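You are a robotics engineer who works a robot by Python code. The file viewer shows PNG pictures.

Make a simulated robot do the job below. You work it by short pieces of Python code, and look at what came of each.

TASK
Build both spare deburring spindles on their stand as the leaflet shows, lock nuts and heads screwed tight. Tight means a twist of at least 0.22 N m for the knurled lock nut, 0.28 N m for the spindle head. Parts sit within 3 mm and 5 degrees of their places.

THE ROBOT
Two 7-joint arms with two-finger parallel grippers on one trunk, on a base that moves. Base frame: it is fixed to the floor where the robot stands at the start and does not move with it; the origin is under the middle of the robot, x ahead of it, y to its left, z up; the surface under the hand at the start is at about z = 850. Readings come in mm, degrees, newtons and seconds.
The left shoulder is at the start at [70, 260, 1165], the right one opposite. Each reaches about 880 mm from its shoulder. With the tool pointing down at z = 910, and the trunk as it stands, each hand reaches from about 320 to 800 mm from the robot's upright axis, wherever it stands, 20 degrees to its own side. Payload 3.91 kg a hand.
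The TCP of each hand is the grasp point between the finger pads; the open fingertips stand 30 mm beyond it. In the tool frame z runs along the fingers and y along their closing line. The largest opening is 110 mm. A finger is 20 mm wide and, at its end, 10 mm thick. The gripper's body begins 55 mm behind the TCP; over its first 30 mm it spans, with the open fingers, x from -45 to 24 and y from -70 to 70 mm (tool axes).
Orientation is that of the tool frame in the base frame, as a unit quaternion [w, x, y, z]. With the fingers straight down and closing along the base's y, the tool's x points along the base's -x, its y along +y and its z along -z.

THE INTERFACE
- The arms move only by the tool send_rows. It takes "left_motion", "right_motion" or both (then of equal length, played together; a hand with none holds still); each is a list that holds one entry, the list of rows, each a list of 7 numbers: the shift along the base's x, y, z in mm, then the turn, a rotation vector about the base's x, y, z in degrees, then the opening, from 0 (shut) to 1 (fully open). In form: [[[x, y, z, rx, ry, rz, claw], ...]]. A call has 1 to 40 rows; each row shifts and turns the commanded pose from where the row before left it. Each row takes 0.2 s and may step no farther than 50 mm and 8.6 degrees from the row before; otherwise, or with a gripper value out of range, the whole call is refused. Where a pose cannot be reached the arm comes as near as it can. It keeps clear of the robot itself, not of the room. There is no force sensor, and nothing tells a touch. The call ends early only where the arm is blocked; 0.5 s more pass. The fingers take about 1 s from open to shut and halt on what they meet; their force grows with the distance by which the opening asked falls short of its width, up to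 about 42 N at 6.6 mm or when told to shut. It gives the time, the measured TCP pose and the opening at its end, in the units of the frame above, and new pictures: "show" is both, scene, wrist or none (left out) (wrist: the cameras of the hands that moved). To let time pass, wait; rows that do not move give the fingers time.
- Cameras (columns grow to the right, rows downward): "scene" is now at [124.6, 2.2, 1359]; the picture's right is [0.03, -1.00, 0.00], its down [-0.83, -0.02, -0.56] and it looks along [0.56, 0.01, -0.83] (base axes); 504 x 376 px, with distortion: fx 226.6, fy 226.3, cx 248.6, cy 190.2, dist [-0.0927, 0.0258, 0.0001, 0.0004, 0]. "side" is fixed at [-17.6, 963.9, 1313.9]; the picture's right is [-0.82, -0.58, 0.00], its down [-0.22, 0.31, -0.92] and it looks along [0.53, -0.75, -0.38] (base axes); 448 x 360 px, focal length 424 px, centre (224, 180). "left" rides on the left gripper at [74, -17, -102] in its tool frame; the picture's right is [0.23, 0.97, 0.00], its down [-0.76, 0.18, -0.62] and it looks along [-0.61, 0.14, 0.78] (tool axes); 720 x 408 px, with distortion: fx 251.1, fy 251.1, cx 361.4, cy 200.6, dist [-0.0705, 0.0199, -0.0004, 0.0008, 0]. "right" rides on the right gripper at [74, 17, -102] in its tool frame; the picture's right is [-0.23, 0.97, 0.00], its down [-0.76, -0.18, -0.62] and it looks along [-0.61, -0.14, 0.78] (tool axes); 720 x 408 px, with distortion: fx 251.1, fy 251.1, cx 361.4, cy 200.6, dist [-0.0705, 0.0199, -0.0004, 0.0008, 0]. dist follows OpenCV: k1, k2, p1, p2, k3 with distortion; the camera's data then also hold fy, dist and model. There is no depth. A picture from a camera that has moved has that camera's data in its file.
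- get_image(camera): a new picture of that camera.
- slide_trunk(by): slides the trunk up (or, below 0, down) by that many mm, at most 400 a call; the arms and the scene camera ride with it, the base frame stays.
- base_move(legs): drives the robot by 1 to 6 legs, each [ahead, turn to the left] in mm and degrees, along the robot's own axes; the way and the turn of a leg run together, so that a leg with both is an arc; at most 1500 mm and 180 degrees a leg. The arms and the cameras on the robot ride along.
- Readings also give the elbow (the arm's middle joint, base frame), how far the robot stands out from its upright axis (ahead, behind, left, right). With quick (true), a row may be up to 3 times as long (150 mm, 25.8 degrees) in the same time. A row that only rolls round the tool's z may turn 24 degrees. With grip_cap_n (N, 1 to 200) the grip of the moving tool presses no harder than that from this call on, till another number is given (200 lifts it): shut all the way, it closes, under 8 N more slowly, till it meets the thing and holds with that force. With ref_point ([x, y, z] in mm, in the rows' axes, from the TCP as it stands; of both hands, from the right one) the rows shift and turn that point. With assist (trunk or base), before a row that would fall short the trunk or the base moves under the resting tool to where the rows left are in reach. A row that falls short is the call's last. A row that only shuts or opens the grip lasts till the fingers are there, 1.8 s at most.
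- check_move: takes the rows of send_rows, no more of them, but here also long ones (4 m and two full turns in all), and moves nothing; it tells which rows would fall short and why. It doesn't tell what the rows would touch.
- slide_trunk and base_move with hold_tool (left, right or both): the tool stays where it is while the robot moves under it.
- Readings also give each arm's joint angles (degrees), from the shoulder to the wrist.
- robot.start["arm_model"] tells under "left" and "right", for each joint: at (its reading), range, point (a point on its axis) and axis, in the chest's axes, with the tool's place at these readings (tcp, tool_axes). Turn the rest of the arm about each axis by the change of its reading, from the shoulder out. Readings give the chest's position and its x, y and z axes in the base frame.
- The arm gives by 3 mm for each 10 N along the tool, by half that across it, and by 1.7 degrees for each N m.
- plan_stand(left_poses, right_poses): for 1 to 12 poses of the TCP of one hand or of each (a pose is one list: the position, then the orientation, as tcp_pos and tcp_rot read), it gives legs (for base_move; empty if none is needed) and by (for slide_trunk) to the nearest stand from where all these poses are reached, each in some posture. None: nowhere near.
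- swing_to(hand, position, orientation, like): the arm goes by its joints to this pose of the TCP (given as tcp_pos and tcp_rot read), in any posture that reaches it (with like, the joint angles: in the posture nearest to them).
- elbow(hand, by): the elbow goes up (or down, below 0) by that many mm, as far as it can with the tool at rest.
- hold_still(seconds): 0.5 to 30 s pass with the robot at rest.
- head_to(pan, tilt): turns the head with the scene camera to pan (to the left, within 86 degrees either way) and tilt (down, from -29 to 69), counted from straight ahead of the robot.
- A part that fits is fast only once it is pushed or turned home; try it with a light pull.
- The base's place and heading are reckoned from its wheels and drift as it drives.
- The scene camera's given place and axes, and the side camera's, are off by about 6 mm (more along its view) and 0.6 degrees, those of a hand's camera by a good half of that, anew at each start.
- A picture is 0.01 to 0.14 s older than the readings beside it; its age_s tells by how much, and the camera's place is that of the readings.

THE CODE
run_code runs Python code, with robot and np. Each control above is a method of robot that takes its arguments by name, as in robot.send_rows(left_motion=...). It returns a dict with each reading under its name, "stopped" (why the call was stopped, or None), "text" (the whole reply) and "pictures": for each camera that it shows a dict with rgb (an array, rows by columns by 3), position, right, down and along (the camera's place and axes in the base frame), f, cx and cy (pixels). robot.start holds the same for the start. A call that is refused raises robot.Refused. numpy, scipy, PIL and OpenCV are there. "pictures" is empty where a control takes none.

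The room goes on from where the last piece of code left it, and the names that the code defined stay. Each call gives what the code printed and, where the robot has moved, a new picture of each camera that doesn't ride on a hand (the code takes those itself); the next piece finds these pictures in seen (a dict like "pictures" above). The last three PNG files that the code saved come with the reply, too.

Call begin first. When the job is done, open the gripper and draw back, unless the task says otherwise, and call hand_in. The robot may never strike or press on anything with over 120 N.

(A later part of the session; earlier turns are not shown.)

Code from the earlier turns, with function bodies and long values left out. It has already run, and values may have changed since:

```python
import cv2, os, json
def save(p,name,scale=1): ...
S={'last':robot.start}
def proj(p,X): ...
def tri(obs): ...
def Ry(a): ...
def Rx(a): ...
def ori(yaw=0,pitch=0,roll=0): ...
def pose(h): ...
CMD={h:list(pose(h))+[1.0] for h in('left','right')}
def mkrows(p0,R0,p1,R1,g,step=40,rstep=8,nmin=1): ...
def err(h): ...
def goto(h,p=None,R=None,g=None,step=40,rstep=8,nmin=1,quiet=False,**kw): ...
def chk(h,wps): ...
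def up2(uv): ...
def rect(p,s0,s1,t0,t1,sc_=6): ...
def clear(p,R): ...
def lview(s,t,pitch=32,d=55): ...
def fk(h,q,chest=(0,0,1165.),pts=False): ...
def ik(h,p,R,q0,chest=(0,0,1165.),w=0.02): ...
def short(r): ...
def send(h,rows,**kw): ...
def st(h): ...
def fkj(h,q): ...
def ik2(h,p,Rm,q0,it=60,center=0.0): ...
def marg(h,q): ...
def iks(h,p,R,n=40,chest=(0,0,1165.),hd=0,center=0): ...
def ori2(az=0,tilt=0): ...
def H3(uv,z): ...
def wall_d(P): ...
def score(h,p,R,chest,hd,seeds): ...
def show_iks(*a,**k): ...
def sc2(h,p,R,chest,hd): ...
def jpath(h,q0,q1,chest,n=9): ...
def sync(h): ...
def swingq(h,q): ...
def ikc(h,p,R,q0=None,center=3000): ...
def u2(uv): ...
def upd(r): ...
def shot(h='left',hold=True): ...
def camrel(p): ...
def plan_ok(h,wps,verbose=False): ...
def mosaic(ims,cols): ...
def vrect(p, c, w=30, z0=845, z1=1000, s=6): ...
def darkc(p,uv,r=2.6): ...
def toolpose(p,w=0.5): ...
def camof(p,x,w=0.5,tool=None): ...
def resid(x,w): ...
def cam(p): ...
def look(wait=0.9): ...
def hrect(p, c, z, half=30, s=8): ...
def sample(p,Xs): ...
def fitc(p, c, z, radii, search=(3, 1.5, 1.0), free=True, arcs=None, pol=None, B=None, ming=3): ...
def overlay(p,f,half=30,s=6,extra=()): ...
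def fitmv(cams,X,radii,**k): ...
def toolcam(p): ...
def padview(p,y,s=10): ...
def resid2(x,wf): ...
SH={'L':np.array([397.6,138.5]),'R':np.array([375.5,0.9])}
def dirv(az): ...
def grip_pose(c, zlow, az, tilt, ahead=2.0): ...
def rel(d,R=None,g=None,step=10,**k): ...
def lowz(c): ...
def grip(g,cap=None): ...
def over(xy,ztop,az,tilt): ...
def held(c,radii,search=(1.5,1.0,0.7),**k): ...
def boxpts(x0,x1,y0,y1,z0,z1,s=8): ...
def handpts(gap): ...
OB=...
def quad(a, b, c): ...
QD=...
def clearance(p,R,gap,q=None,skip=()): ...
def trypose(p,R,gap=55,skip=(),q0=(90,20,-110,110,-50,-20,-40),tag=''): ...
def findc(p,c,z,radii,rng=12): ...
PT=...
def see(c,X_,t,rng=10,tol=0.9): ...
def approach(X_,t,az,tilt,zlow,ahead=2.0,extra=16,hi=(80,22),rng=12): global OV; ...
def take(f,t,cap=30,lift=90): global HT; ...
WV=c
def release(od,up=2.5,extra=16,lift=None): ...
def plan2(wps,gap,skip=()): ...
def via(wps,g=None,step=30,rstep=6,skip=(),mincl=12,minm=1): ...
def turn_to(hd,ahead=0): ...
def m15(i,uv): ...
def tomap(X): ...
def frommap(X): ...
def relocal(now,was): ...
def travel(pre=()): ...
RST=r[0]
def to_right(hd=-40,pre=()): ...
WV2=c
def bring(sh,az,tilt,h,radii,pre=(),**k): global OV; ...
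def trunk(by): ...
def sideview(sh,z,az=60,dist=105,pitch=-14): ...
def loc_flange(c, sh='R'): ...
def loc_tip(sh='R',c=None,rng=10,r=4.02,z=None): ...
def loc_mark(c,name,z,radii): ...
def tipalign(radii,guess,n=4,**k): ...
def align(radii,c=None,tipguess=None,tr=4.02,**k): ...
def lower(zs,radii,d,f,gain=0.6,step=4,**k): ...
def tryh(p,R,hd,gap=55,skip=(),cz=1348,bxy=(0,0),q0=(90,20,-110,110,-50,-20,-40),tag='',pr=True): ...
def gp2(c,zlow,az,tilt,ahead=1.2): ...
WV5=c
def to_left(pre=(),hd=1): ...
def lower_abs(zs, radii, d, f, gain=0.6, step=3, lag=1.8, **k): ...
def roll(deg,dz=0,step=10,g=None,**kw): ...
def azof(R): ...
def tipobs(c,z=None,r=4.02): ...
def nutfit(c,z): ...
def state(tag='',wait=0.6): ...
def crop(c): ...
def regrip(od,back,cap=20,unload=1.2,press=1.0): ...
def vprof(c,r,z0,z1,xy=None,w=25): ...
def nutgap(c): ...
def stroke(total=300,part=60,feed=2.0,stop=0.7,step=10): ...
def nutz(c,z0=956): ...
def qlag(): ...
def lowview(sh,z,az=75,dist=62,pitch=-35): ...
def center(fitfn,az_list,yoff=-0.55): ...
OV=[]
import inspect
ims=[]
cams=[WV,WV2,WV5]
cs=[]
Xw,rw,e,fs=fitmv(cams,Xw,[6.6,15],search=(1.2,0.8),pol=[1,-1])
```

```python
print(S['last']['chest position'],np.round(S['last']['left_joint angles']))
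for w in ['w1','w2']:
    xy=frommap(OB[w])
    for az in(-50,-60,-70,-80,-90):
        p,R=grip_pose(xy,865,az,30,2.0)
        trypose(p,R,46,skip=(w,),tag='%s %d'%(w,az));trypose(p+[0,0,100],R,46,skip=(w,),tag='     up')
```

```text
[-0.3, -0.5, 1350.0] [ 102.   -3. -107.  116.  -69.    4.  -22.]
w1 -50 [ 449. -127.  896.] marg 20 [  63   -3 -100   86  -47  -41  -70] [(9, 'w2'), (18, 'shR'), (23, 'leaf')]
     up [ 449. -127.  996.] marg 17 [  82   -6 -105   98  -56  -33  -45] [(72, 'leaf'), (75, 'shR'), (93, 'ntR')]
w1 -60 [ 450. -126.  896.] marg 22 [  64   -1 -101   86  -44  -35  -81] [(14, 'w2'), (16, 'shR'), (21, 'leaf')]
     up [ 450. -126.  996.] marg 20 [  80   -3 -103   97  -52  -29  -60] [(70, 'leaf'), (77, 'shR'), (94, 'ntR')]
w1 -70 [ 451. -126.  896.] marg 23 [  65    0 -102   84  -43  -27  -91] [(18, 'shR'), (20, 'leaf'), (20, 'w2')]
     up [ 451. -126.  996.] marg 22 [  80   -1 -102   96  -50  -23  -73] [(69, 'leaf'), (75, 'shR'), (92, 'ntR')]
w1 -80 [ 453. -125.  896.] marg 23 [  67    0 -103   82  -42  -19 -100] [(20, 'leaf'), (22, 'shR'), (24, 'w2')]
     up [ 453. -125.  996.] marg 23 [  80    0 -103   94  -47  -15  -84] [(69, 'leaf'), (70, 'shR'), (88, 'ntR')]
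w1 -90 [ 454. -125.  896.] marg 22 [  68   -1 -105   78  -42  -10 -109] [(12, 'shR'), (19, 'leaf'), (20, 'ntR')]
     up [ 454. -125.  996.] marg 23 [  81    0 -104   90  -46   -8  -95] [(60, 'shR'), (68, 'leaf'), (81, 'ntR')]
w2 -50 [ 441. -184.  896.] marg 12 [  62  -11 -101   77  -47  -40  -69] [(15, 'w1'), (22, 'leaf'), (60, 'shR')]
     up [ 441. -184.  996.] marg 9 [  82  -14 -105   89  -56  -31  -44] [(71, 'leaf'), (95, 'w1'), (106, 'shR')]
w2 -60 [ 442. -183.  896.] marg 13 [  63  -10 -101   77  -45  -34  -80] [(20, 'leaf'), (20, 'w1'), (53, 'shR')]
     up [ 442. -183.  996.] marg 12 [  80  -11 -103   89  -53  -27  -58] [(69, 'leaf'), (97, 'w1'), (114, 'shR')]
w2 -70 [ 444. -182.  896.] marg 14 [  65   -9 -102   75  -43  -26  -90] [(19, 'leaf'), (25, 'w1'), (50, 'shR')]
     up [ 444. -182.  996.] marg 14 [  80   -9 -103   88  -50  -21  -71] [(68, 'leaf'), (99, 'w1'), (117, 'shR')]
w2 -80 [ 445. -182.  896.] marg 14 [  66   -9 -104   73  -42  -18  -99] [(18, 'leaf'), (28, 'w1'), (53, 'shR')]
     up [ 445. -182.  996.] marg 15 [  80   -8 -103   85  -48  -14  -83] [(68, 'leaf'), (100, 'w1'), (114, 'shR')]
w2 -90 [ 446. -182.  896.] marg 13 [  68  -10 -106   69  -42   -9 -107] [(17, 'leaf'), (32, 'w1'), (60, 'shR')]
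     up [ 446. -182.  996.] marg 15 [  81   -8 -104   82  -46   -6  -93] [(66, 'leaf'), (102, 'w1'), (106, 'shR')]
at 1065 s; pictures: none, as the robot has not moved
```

```python
CMD['left'][0]=pose('left')[0].copy()
xy=frommap(OB['w1']);p,R=grip_pose(xy,865,-72,30,2.0)
via([(np.array([400,-40,1090.]),ori2(-60,15)),(p+[0,0,150],R),(p+[0,0,60],R)],g=46/110)
V1=look()
via([(p+[-10,-55,60],R)]);V2=look()
via([(p+[-30,25,75],R)],mincl=8);V3=look()
save(mosaic([V1['rgb'],V2['rgb'],V3['rgb']],2),'b.png')
cams=[V1,V2,V3];cs=[]
for v in cams:
    X1,s_=findc(v,xy,872,[15.2],14);f=fitc(v,X1,872,[15.2],search=(1.5,1),pol=[-1]);print(f['c'],f['r'],f['n']);cs.append(f)
Xw,e=tri([(v,proj(v,f['c'])[0]) for v,f in zip(cams,cs)]);print(Xw,e)
Xw,rw,e,fs=fitmv(cams,Xw,[6.6,15],search=(1.2,0.8),pol=[1,-1]);print(Xw,rw,e,[(f['r'],f['n']) for f in fs])
save(np.vstack([np.hstack([overlay(v,f) for v,f in zip(cams,fs)]),np.hstack([cv2.resize(vrect(v,Xw,30,835,895,6),(360,360)) for v in cams])]),'a.png')
```

```text
path 19.3 (48, 'leaf')
left t 1068.1 p [ 454.3 -126.2  955.5] err [ 2.8 -0.5 -0.5] [-0.2 -0.3 -0. ] gap 46.1 J [  82   -3 -114   92  -37  -19  -75] elb [ 443  219 1281] cz 1350.4
path 15.0 (50, 'leaf')
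left t 1069.9 p [ 443.4 -180.3  958.8] err [1.9 0.4 2.8] [-0.2 -0.1  0. ] gap 46.1 J [  80  -11 -113   85  -39  -18  -73] elb [ 427  163 1276] cz 1351.3
path 18.6 (34, 'shR')
left t 1072.0 p [ 421.7 -100.2  972.5] err [0.2 0.5 1.5] [-0.2 -0.2 -0. ] gap 46.1 J [  83    1 -113  103  -40  -25  -71] elb [ 442  240 1293] cz 1352.2
[ 456.2 -132.7  872. ] [15.4] 72
[ 449.9 -143.9  872. ] [15.1] 4
[ 456.  -132.1  872. ] [15.5] 67
[ 453.1 -135.5  843.3] [2.7622736702996886, 6.025114707025852, 4.733182190414368]
[ 455.7 -133.6  858.7] [ 6.9 16. ] [1.1429934227111564, 0.8792757558923174, 1.2712111418084113] [(array([ 7.1, 16.7]), 143), (array([ 7. , 15.2]), 29), (array([ 7.1, 16.7]), 139)]
at 1073 s; pictures: scene, side, b.png, a.png
```

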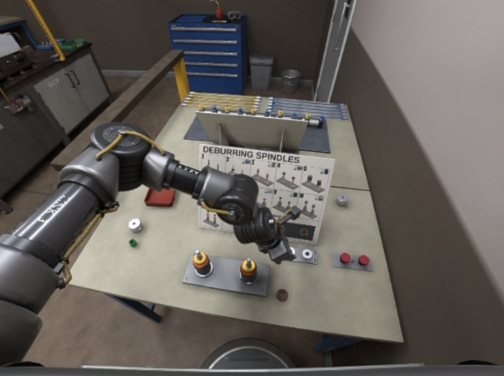

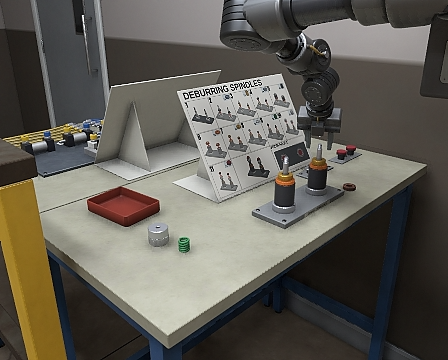

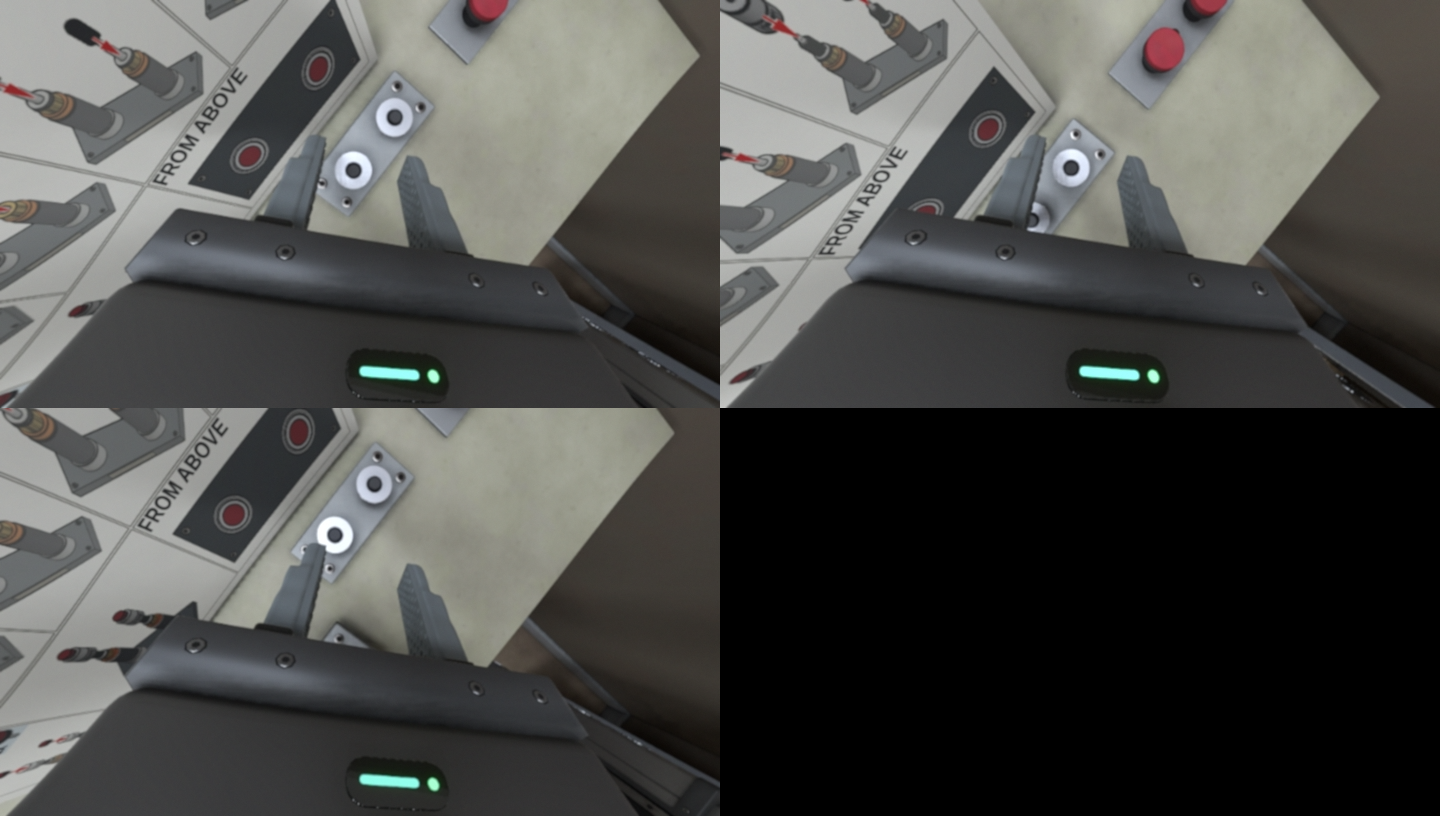

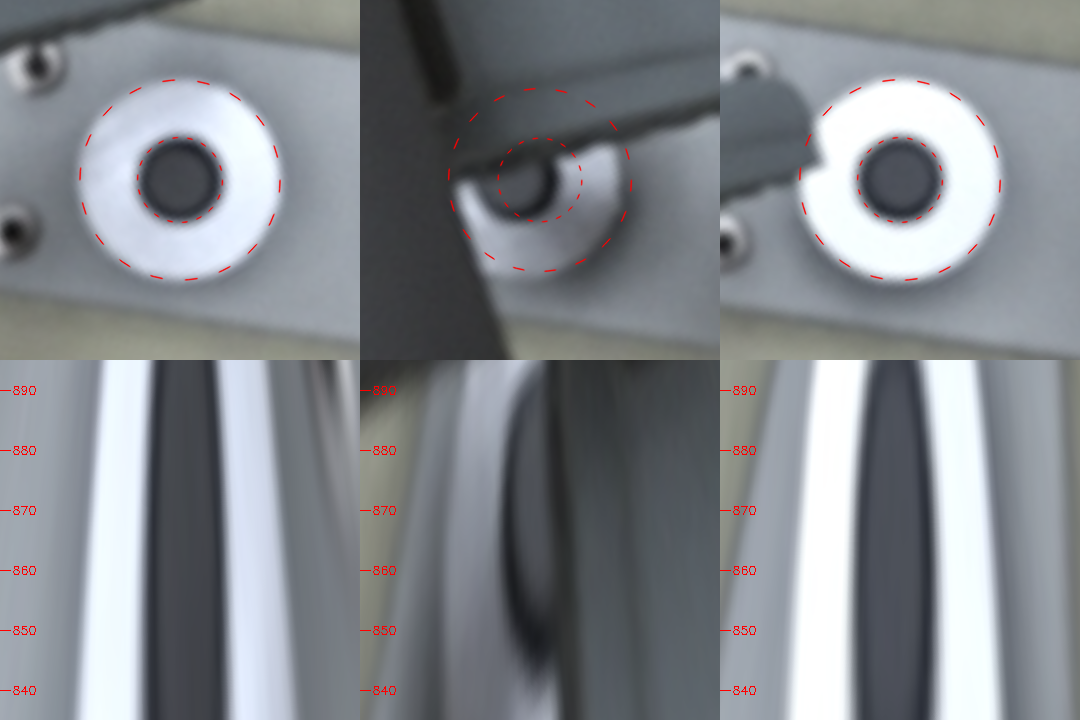

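```python
cams=[V1,V2,V3];cs=[];xy2=frommap(OB['w2'])
for v in cams:
    X1,s_=findc(v,xy2,872,[15.2],14);f=fitc(v,X1,872,[15.2],search=(1.5,1),pol=[-1]);print(f['c'],np.round(f['r'],2).tolist(),f['n'],v['position']);cs.append(f)
Xw,e=tri([(v,proj(v,f['c'])[0]) for v,f in zip(cams,cs)]);print(Xw,e)
Xw,rw,e,fs=fitmv(cams,Xw,[6.6,15],search=(1.2,0.8),pol=[1,-1]);print(Xw,rw,e,[(f['r'],f['n']) for f in fs])
save(np.vstack([np.hstack([overlay(v,f) for v,f in zip(cams,fs)]),np.hstack([cv2.resize(vrect(v,Xw,30,835,895,6),(360,360)) for v in cams])]),'a.png')
for v in [WV,WV2,WV5,V1]:
    X1,s_=findc(v,[455,-132],872,[15.2],14);f=fitc(v,X1,872,[15.2],search=(1.5,1),pol=[-1]);print(v['position'][2],np.round(f['r'],2).tolist(),f['n'])
```

```text
[ 447.9 -187.1  872. ] [15.4] 72 [ 474.2 -131.  1080.5]
[ 447.7 -188.4  872. ] [15.53] 65 [ 463.3 -185.9 1081.6]
[ 447.7 -186.7  872. ] [15.58] 69 [ 443.2 -105.6 1096.8]
[ 447.5 -188.3  867.7] [0.1482723886456727, 0.2127024132131946, 0.3213304671645423]
[ 447.5 -188.4  867.9] [ 6.7 15.8] [0.14055479761544884, 0.2593667770380653, 0.3507402671407674] [(array([ 6.7, 15.7]), 144), (array([ 6.7, 15.8]), 141), (array([ 6.7, 15.8]), 136)]
1006.6789586056672 [15.33] 72
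1005.7220399212783 [15.27] 72
963.8916294569931 [15.38] 70
1080.5076327261434 [15.44] 72
at 1073 s; pictures: a.png
```

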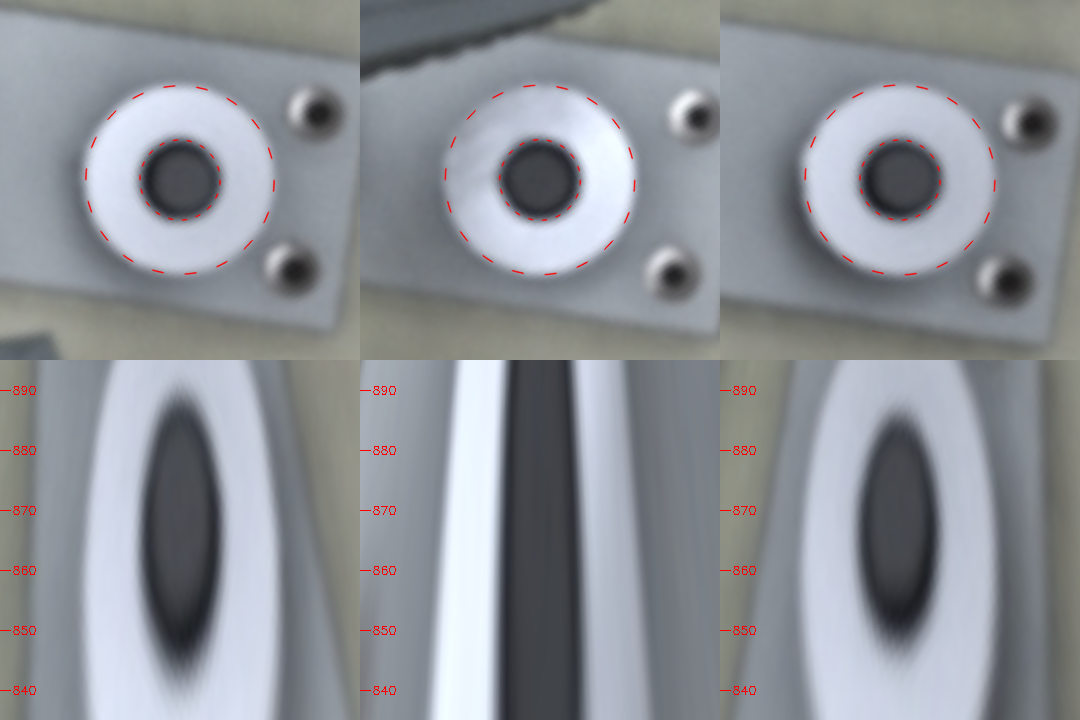

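```python
xy2=np.array([447.6,-188.0])
p4=np.array([440,-165,935.]);R4=ori2(-72,0)
trypose(p4,R4,46);
via([(np.array([440,-150,975.]),ori2(-72,15)),(p4,R4)],mincl=8);V4=look()
cams=[V1,V2,V3,V4]
Xw,rw,e,fs=fitmv(cams,[447.6,-188.2,869],[6.6,15.6],search=(2,1.2,0.8),pol=[1,-1]);print(Xw,rw,e,[(f['r'],f['n']) for f in fs])
X1,s_=findc(V4,[456,-133],Xw[2],[6.6,15.6],6)
Xw1,rw,e,fs1=fitmv([V1,V3,V4],X1,[6.6,15.6],search=(2,1.2,0.8),pol=[1,-1]);print(Xw1,rw,e,[(f['r'],f['n']) for f in fs1])
save(np.vstack([np.hstack([overlay(V4,fs[3]),overlay(V4,fs1[2])]),np.hstack([vrect(V4,Xw,30,835,895,6),vrect(V4,Xw1,30,835,895,6)])]),'a.png');save(V4,'b.png',2)
```

```text
[ 440. -165.  935.] marg X15 [ 67 -23 -88  53 -82 -23 -89] [(33, 'w1'), (35, 'w2'), (45, 'leaf')]
path -15.1 (33, 'w1')
[ 440. -150.  975.] 8 [  85  -15 -110   81  -57   -8  -66]
[ 440. -165.  935.] -15 [ 67 -23 -88  53 -82 -23 -89]
Traceback (most recent call last):
  File "code138", line 4, in <module>
    via([(np.array([440,-150,975.]),ori2(-72,15)),(p4,R4)],mincl=8);V4=look()
    ~~~^^^^^^^^^^^^^^^^^^^^^^^^^^^^^^^^^^^^^^^^^^^^^^^^^^^^^^^^^^^^
  File "code62", line 15, in via
    if m<minm or cl[0]<mincl: plan_ok('left',wps,True);raise RuntimeError('path')
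                                                       ^^^^^^^^^^^^^^^^^^^^^^^^^^
RuntimeError: path
at 1073 s; pictures: none, as the robot has not moved
```

```python
PT['was']=dict(z=870.0,r=[6.6,15.55],od=31,pol=[1,-1])
f,c=approach(np.array([456.2,-132.8]),PT['was'],-72,30,861.5,ahead=3.0,extra=15,hi=(60,22),rng=8)
V5=c
Xw,rw,e,fs=fitmv([V1,V2,V3,V5],[447.6,-188.2,869],[6.6,15.6],search=(2,1.2,0.8),pol=[1,-1]);print(Xw,rw,e,[(f_['r'],f_['n']) for f_ in fs])
save(np.hstack(OV[-3:]+[overlay(V5,fs[3])]),'a.png');save(c,'b.png',2)
```

```text
seen [ 456.2 -133.   870. ] score 0.91 d [13.3 31.3] n 144 T-cmd [0.8 0.3 0.6]
  seen [ 455.9 -132.8  870. ] score 0.92 d [13.5 31.3] n 144 T-cmd [1.3 0.  0.8]
  seen [ 456.1 -132.3  870. ] score 0.91 d [13.6 31.2] n 144 T-cmd [2.3 0.5 0.5]
  to go [-0.7  0.   0.3]
[ 447.4 -188.4  868. ] [ 6.7 15.8] [0.05511218564207653, 0.24290524702973654, 0.4123907972309023, 0.3642179528775963] [(array([ 6.7, 15.7]), 143), (array([ 6.7, 15.8]), 141), (array([ 6.7, 15.8]), 133), (array([ 6.9, 15.8]), 127)]
at 1079 s; pictures: scene, side, a.png, b.png
```

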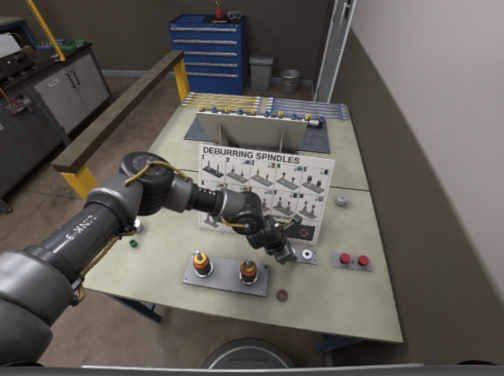

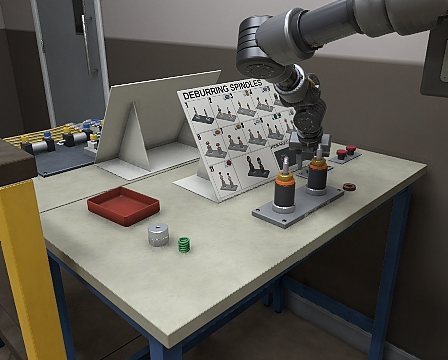

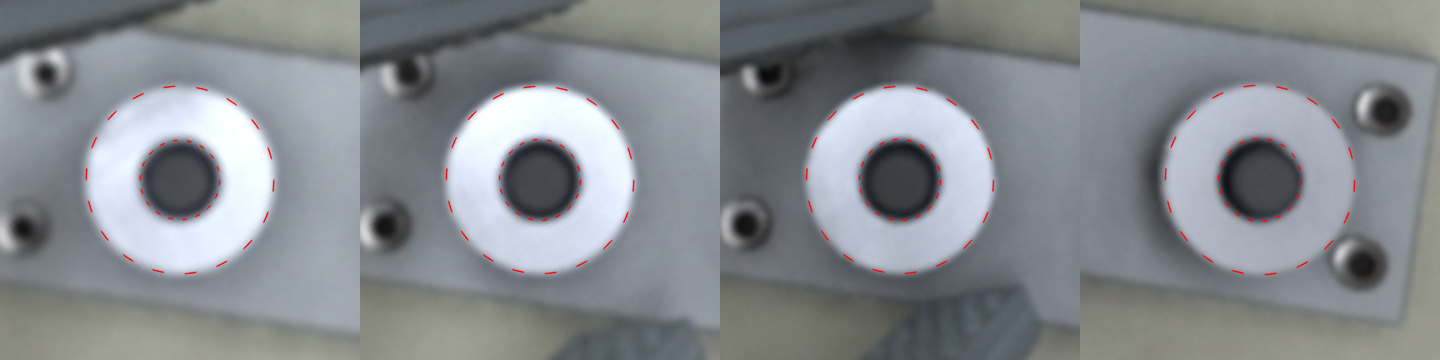

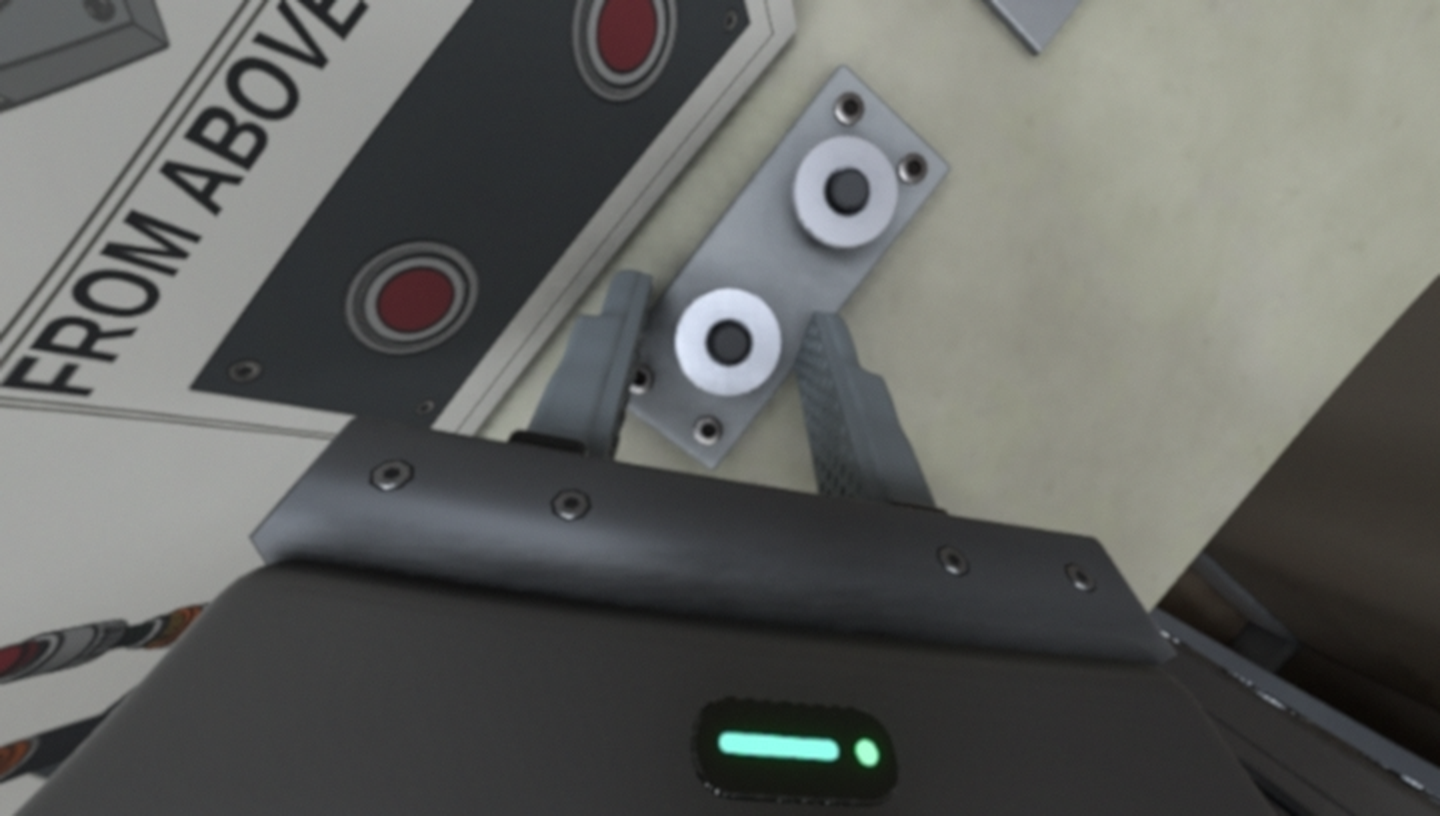

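```python
PT['was']=dict(z=868.3,r=[6.75,15.8],od=32,pol=[1,-1])
rel([-0.7,0,-1.0],quiet=True);c=look();f=see(c,f['c'],PT['was'],4)
p,R=grip_pose(f['c'],861,-72,30,3.0);print(p-c['T'])
f,c=take(f,PT['was'],cap=20,lift=90);del OB['w1']
save(c,'a.png',2)
```

```text
seen [ 455.5 -133.3  868.3] score 0.92 d [13.8 31.7] n 144 T-cmd [ 1.7 -0.4  1. ]
[-0.2 -0.1  0.3]
gap 36.2
gap 31.0
in tool [-3.7 -0.2 24.6] [13.8 31.8] 141
in tool [-3.6 -0.1 24.6] [14.4 31.3] 142 31.0
at 1086 s; pictures: scene, side, b.png, a.png
```

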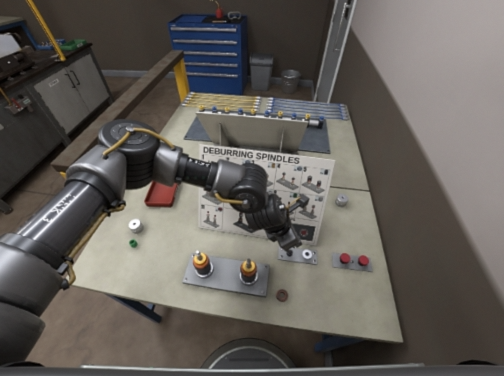

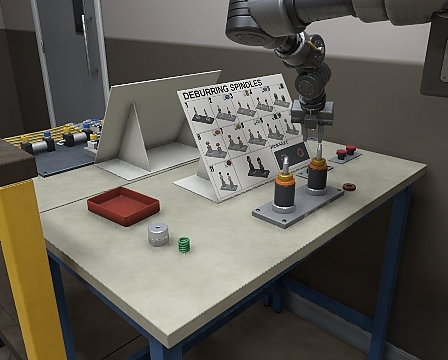

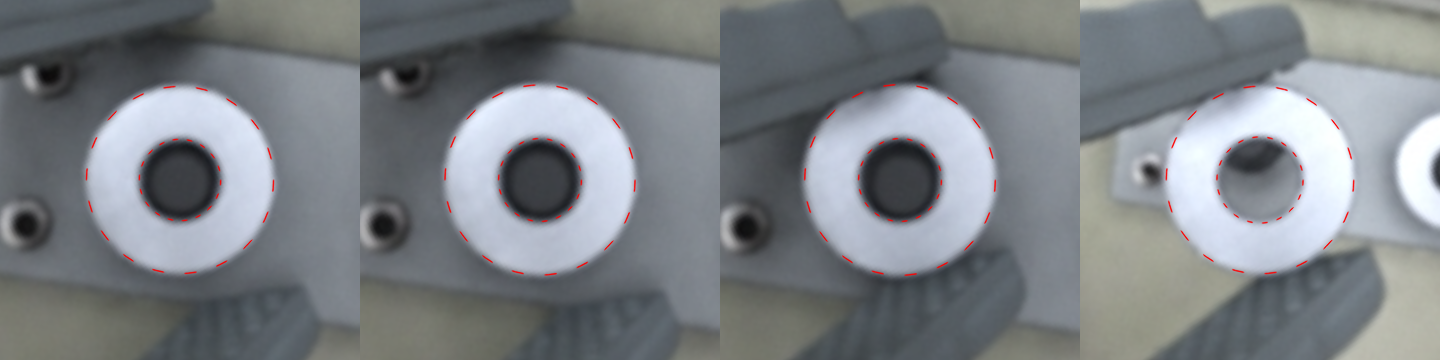

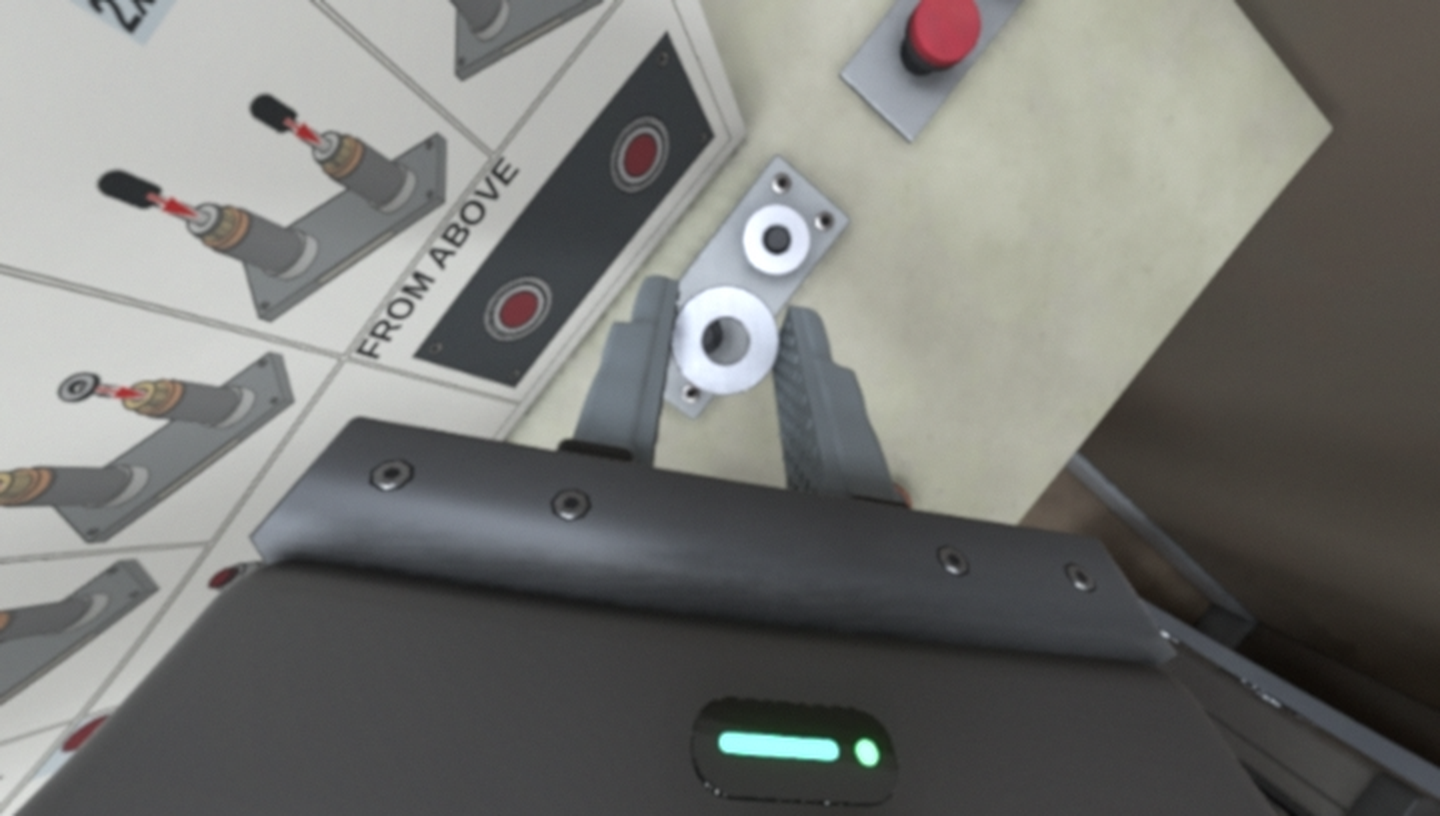

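```python
p0=CMD['left'][0].copy()
d,f,c=bring('L',-80,30,4,[6.9,15.75],pre=[(np.array([p0[0],p0[1],1075.]),CMD['left'][1]),(np.array([410,20,1080.]),ori2(-78,30))],pol=[1,-1])
save(c,'a.png',2)
```

```text
path 11.3 (27, 'shL')
left t 1089.0 p [ 396.4  149.  1052. ] err [ 1.8 -0.6  1.4] [-0.1 -0.1  0.3] gap 31.0 J [  92   44 -111  133  -43  -14  -90] elb [ 360  505 1348] cz 1349.0
part [ 397.1  140.6 1004.3] 142 intool [-3.6 -0.2 24.7] tip [395.7 140.9] 56 d [-1.38, 0.31] T-cmd [0.6 0.1 0.8] gap 31.0
part [ 396.5  141.2 1003.3] 143 intool [-3.6 -0.3 24.6] tip [395.9 141.7] 64 d [-0.64, 0.44] T-cmd [ 1.   0.4 -0.2] gap 31.0
at 1092 s; pictures: scene, side, b.png, a.png
```

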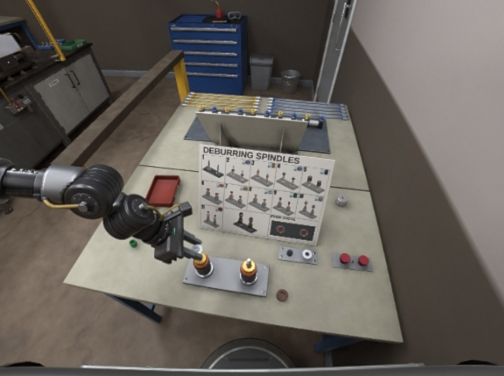

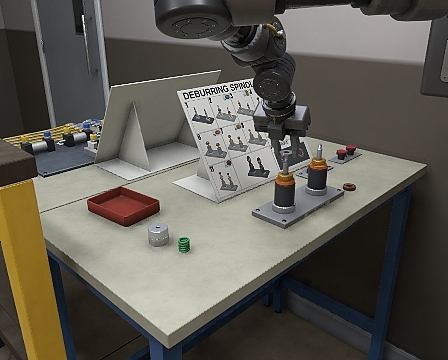

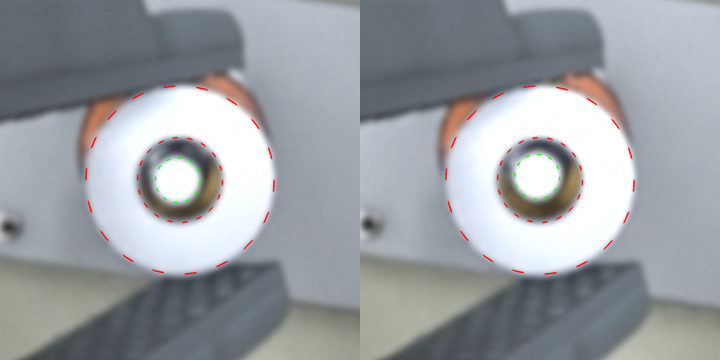

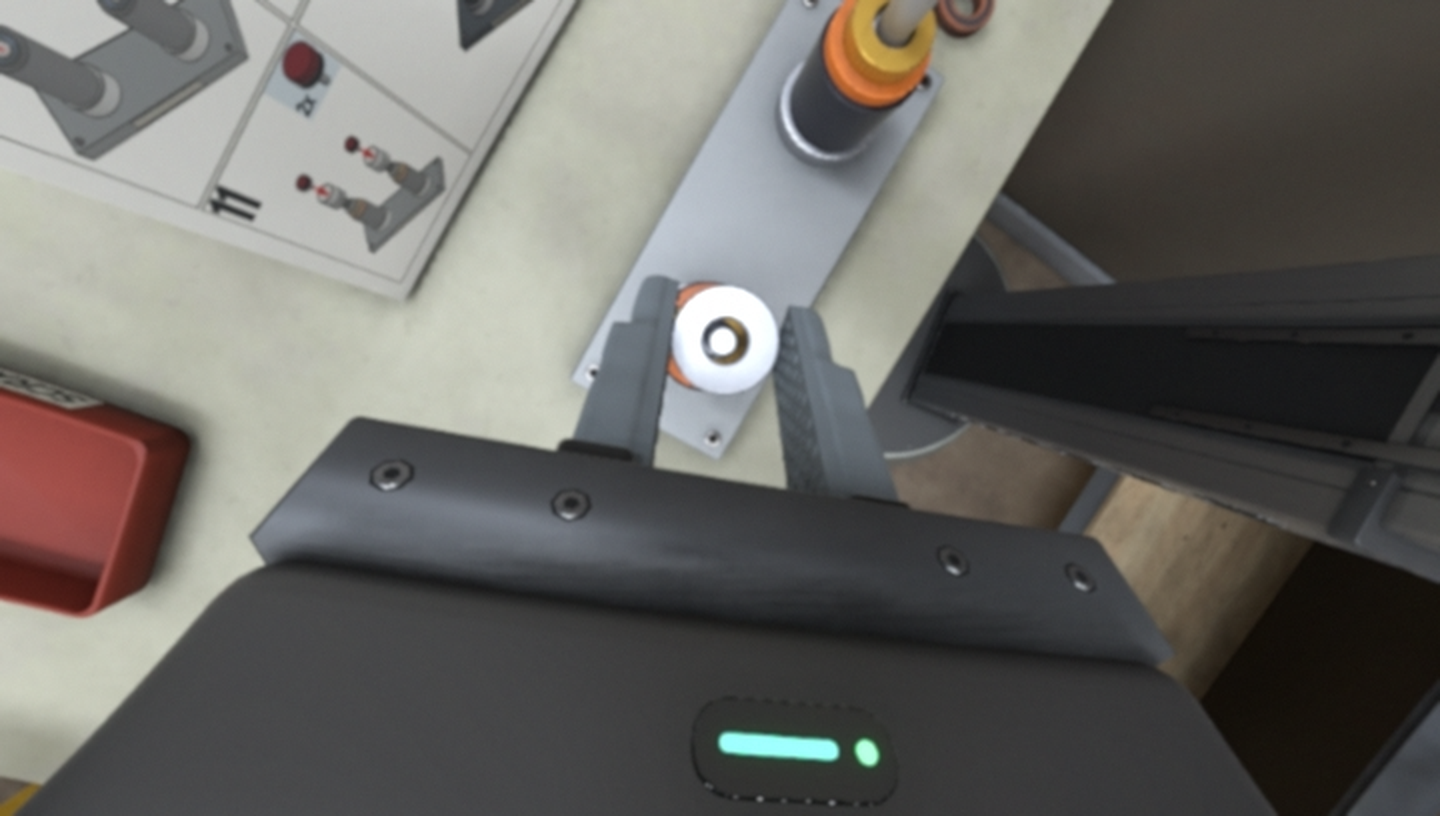

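```python
OV=[]
d,f,c=lower([995,987,981,974,968,963.5],[6.9,15.75],d,f,pol=[1,-1])
save(mosaic(OV,3),'b.png')
```

```text
part [397.5 141.7 994.8] 143 intool [-3.6 -0.2 24.6] tip [397.  141.6] 72 d [-0.46, -0.15] T-cmd [ 2.4  0.6 -0.4] gap 31.0
part [395.1 142.  989.4] 143 intool [-3.6 -0.3 24.6] tip [395.3 141.3] 47 d [0.17, -0.7] T-cmd [0.4 1.  2. ] gap 31.0
!! lag or slip
at 1096 s; pictures: scene, side, b.png
```

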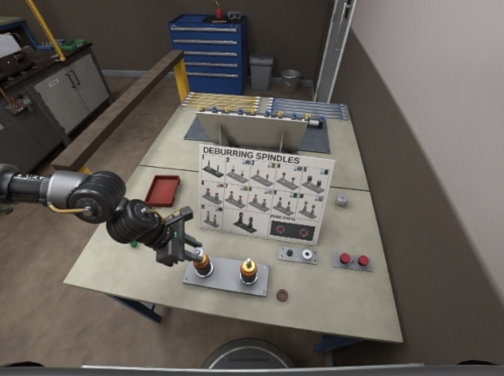

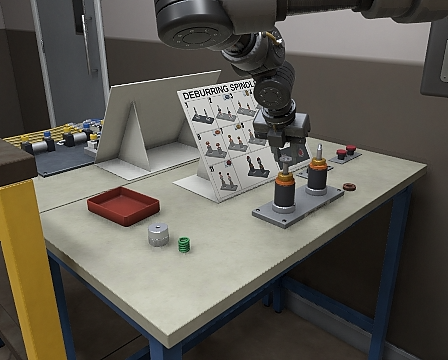

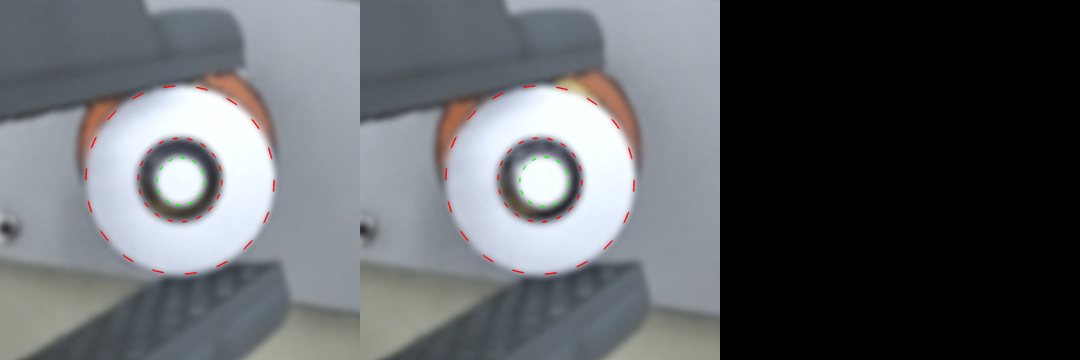

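```python
OV=[]
d,f,c=lower_abs([985,981,976,970,965],[6.9,15.75],d,f,pol=[1,-1])
save(mosaic(OV,3),'b.png')
```

```text
part [396.7 141.2 984.2] 144 intool [-3.6 -0.2 24.6] tip [396.5 141.4] 72 d [-0.24, 0.15] T-cmd [1.9 0.6 1.2] gap 31.0
part [396.9 141.5 978.9] 136 intool [-3.6 -0.2 24.6] tip [396.9 141.4] 72 d [0.05, -0.07] T-cmd [ 2.2  0.8 -0.1] gap 31.0
part [396.5 140.7 974. ] 127 intool [-3.6 -0.1 24.6] tip [396.6 140.7] 72 d [0.09, -0.05] T-cmd [ 1.8  0.1 -0. ] gap 31.0
part [396.5 141.3 968.6] 118 intool [-3.6 -0.1 24.6] tip [396.5 141.3] 72 d [0.07, -0.05] T-cmd [1.8 0.8 0.6] gap 31.0
part [395.9 142.1 963.3] 114 intool [-3.6 -0.1 24.6] tip [396. 142.] 72 d [0.13, -0.12] T-cmd [1.2 1.5 0.3] gap 31.0
at 1104 s; pictures: scene, side, b.png
```

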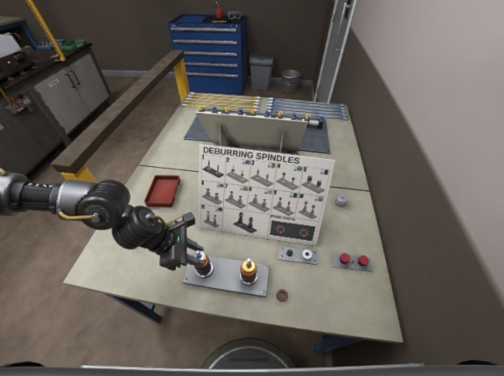

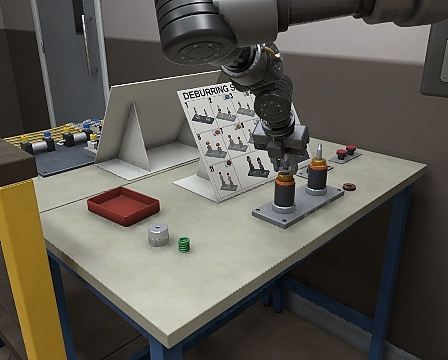

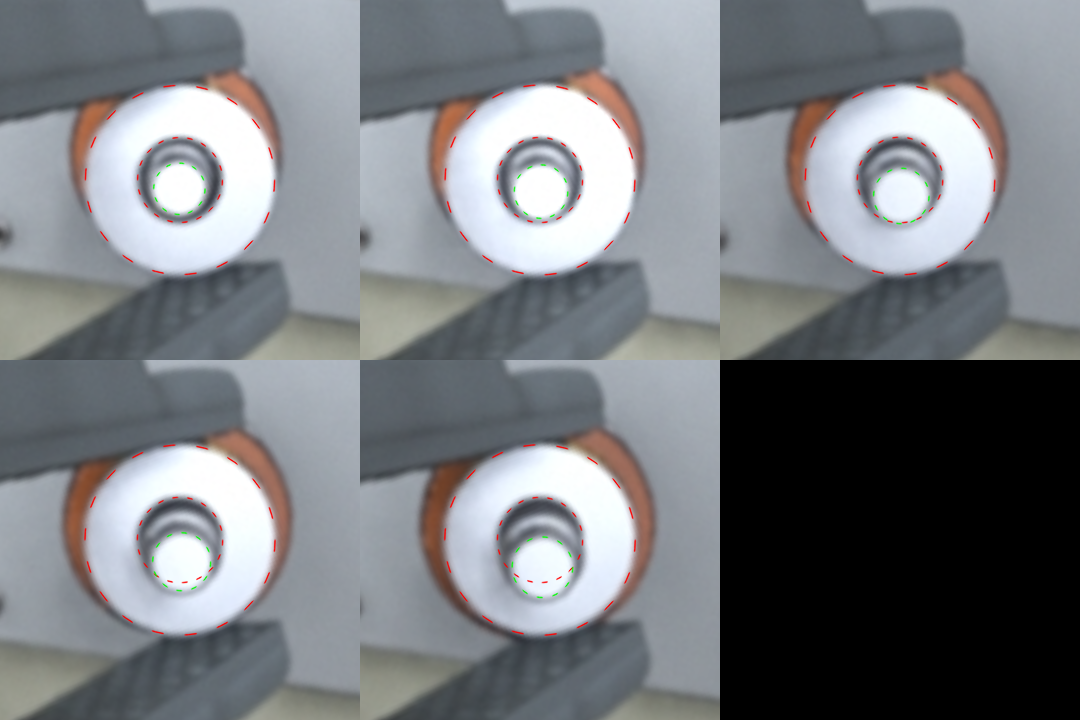

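```python
rel([0,0,-1.2],quiet=True)
grip(46/110);c=look()
fw=fitc(c,f['c'],957.5,[15.8],search=(1.5,1),pol=[-1]);print(fw['c'],fw['r'],fw['n'])
rel([0,0,25],step=8,quiet=True);rel([0,0,1070-CMD['left'][0][2]],step=25)
OB['ntL'][3]=958
xy=np.array([447.4,-188.4]);p,R=grip_pose(xy,861,-72,30,3.0)
via([(np.array([410,20,1080.]),ori2(-78,30)),(np.array([445,-150,1075.]),R),(p+[0,0,100],R)])
cL=look()
f,c=approach(xy,PT['was'],-72,30,861,ahead=3.0,extra=14,hi=(60,22),rng=8)
save(np.hstack(OV[-3:]),'a.png');save(c,'b.png',2)
```

```text
gap 45.8
[396.7 141.3 957.5] [15.6] 63
left t 1108.5 p [ 395.7  149.1 1069.5] err [ 2.8 -0.5 -0.5] [-0.  -0.2  0.4] gap 45.8 J [  95   44 -111  135  -44  -13  -88] elb [ 361  504 1366] cz 1350.1
path 10.1 (52, 'shL')
left t 1111.9 p [ 446.1 -179.   991.8] err [ 1.6  0.5 -0.2] [ 0.1 -0.1 -0. ] gap 45.8 J [  85  -10 -111   88  -42  -17  -69] elb [ 435  164 1306] cz 1349.4
  seen [ 447.1 -187.9  868.3] score 0.90 d [13.4 31.5] n 144 T-cmd [1.2 0.8 0.6]
  seen [ 448.  -188.1  868.3] score 0.91 d [13.6 31.5] n 144 T-cmd [1.5 0.9 0.6]
  seen [ 446.6 -188.4  868.3] score 0.92 d [13.7 31.6] n 144 T-cmd [ 0.2  0.1 -0.1]
  to go [-0.1  0.5  0.6]
at 1119 s; pictures: scene, side, a.png, b.png
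```

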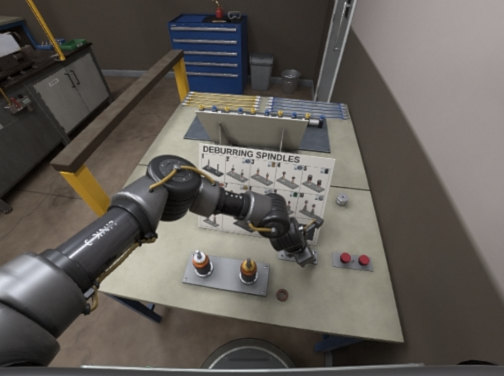

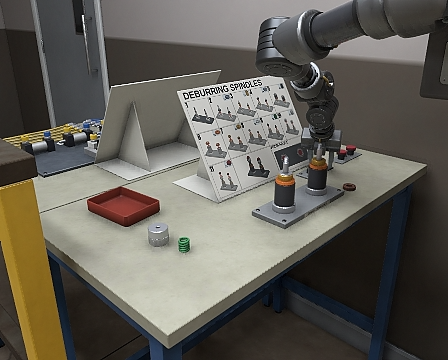

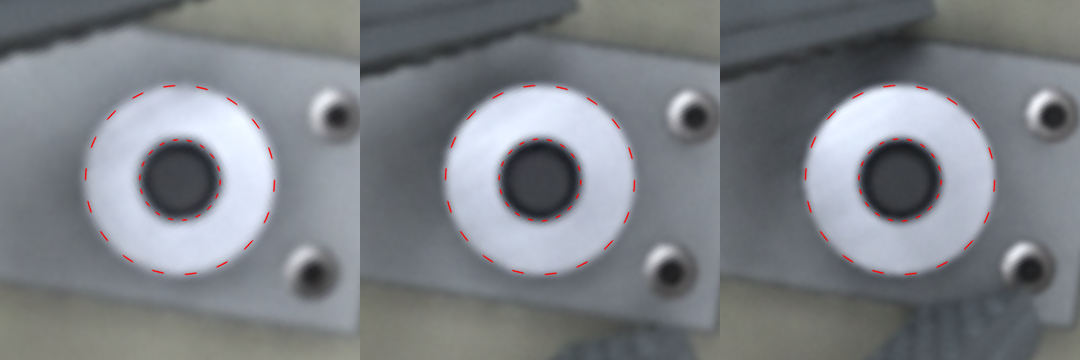

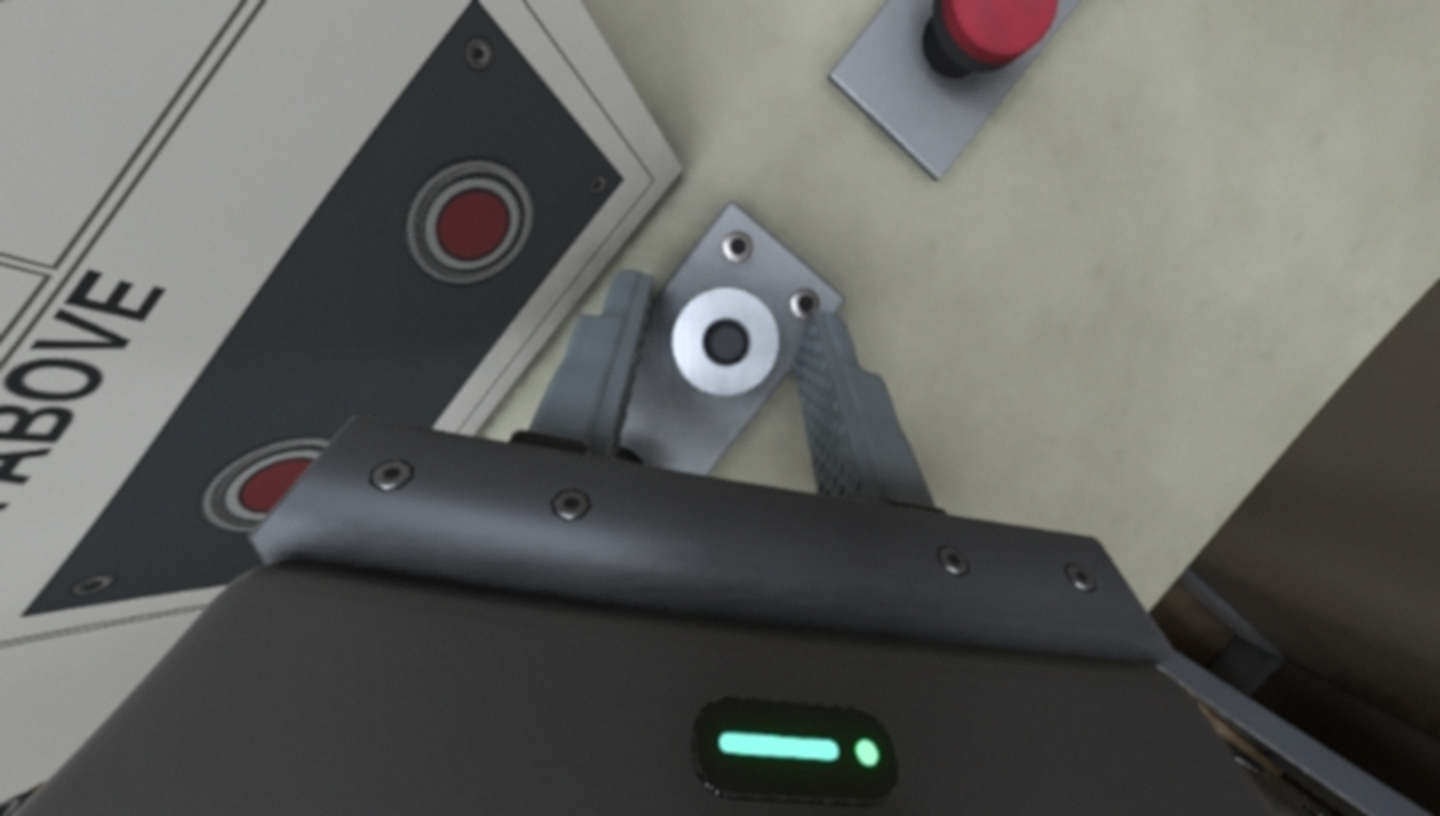

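```python
f,c=take(f,PT['was'],cap=20,lift=90);del OB['w2']
p0=CMD['left'][0].copy()
d,f,c=bring('R',-65,30,4,[6.9,15.75],pre=[(np.array([p0[0],p0[1]+20,1075.]),CMD['left'][1])],pol=[1,-1])
save(c,'a.png',2)
```

```text
gap 35.6
gap 30.7
in tool [-3.6 -0.3 24.5] [13.8 31.7] 139
in tool [-3.6 -0.1 24.5] [14.3 31.1] 144 30.7
path 10.8 (26, 'shR')
left t 1127.2 p [ 371.1   11.6 1052. ] err [0.2 0.5 1.5] [-0.  -0.1  0. ] gap 30.7 J [  93   13 -111  133  -52  -34  -46] elb [ 441  323 1356] cz 1350.8
part [ 376.1    2.6 1003.5] 133 intool [-3.6 -0.3 24.5] tip [375.7   1.7] 63 d [-0.48, -0.91] T-cmd [ 1.1 -0.4 -0. ] gap 30.7
part [ 374.7    2.6 1003.3] 136 intool [-3.6 -0.3 24.5] tip [375.    2.7] 71 d [0.39, 0.07] T-cmd [ 0.   0.4 -0.2] gap 30.7
at 1131 s; pictures: scene, side, b.png, a.png
```

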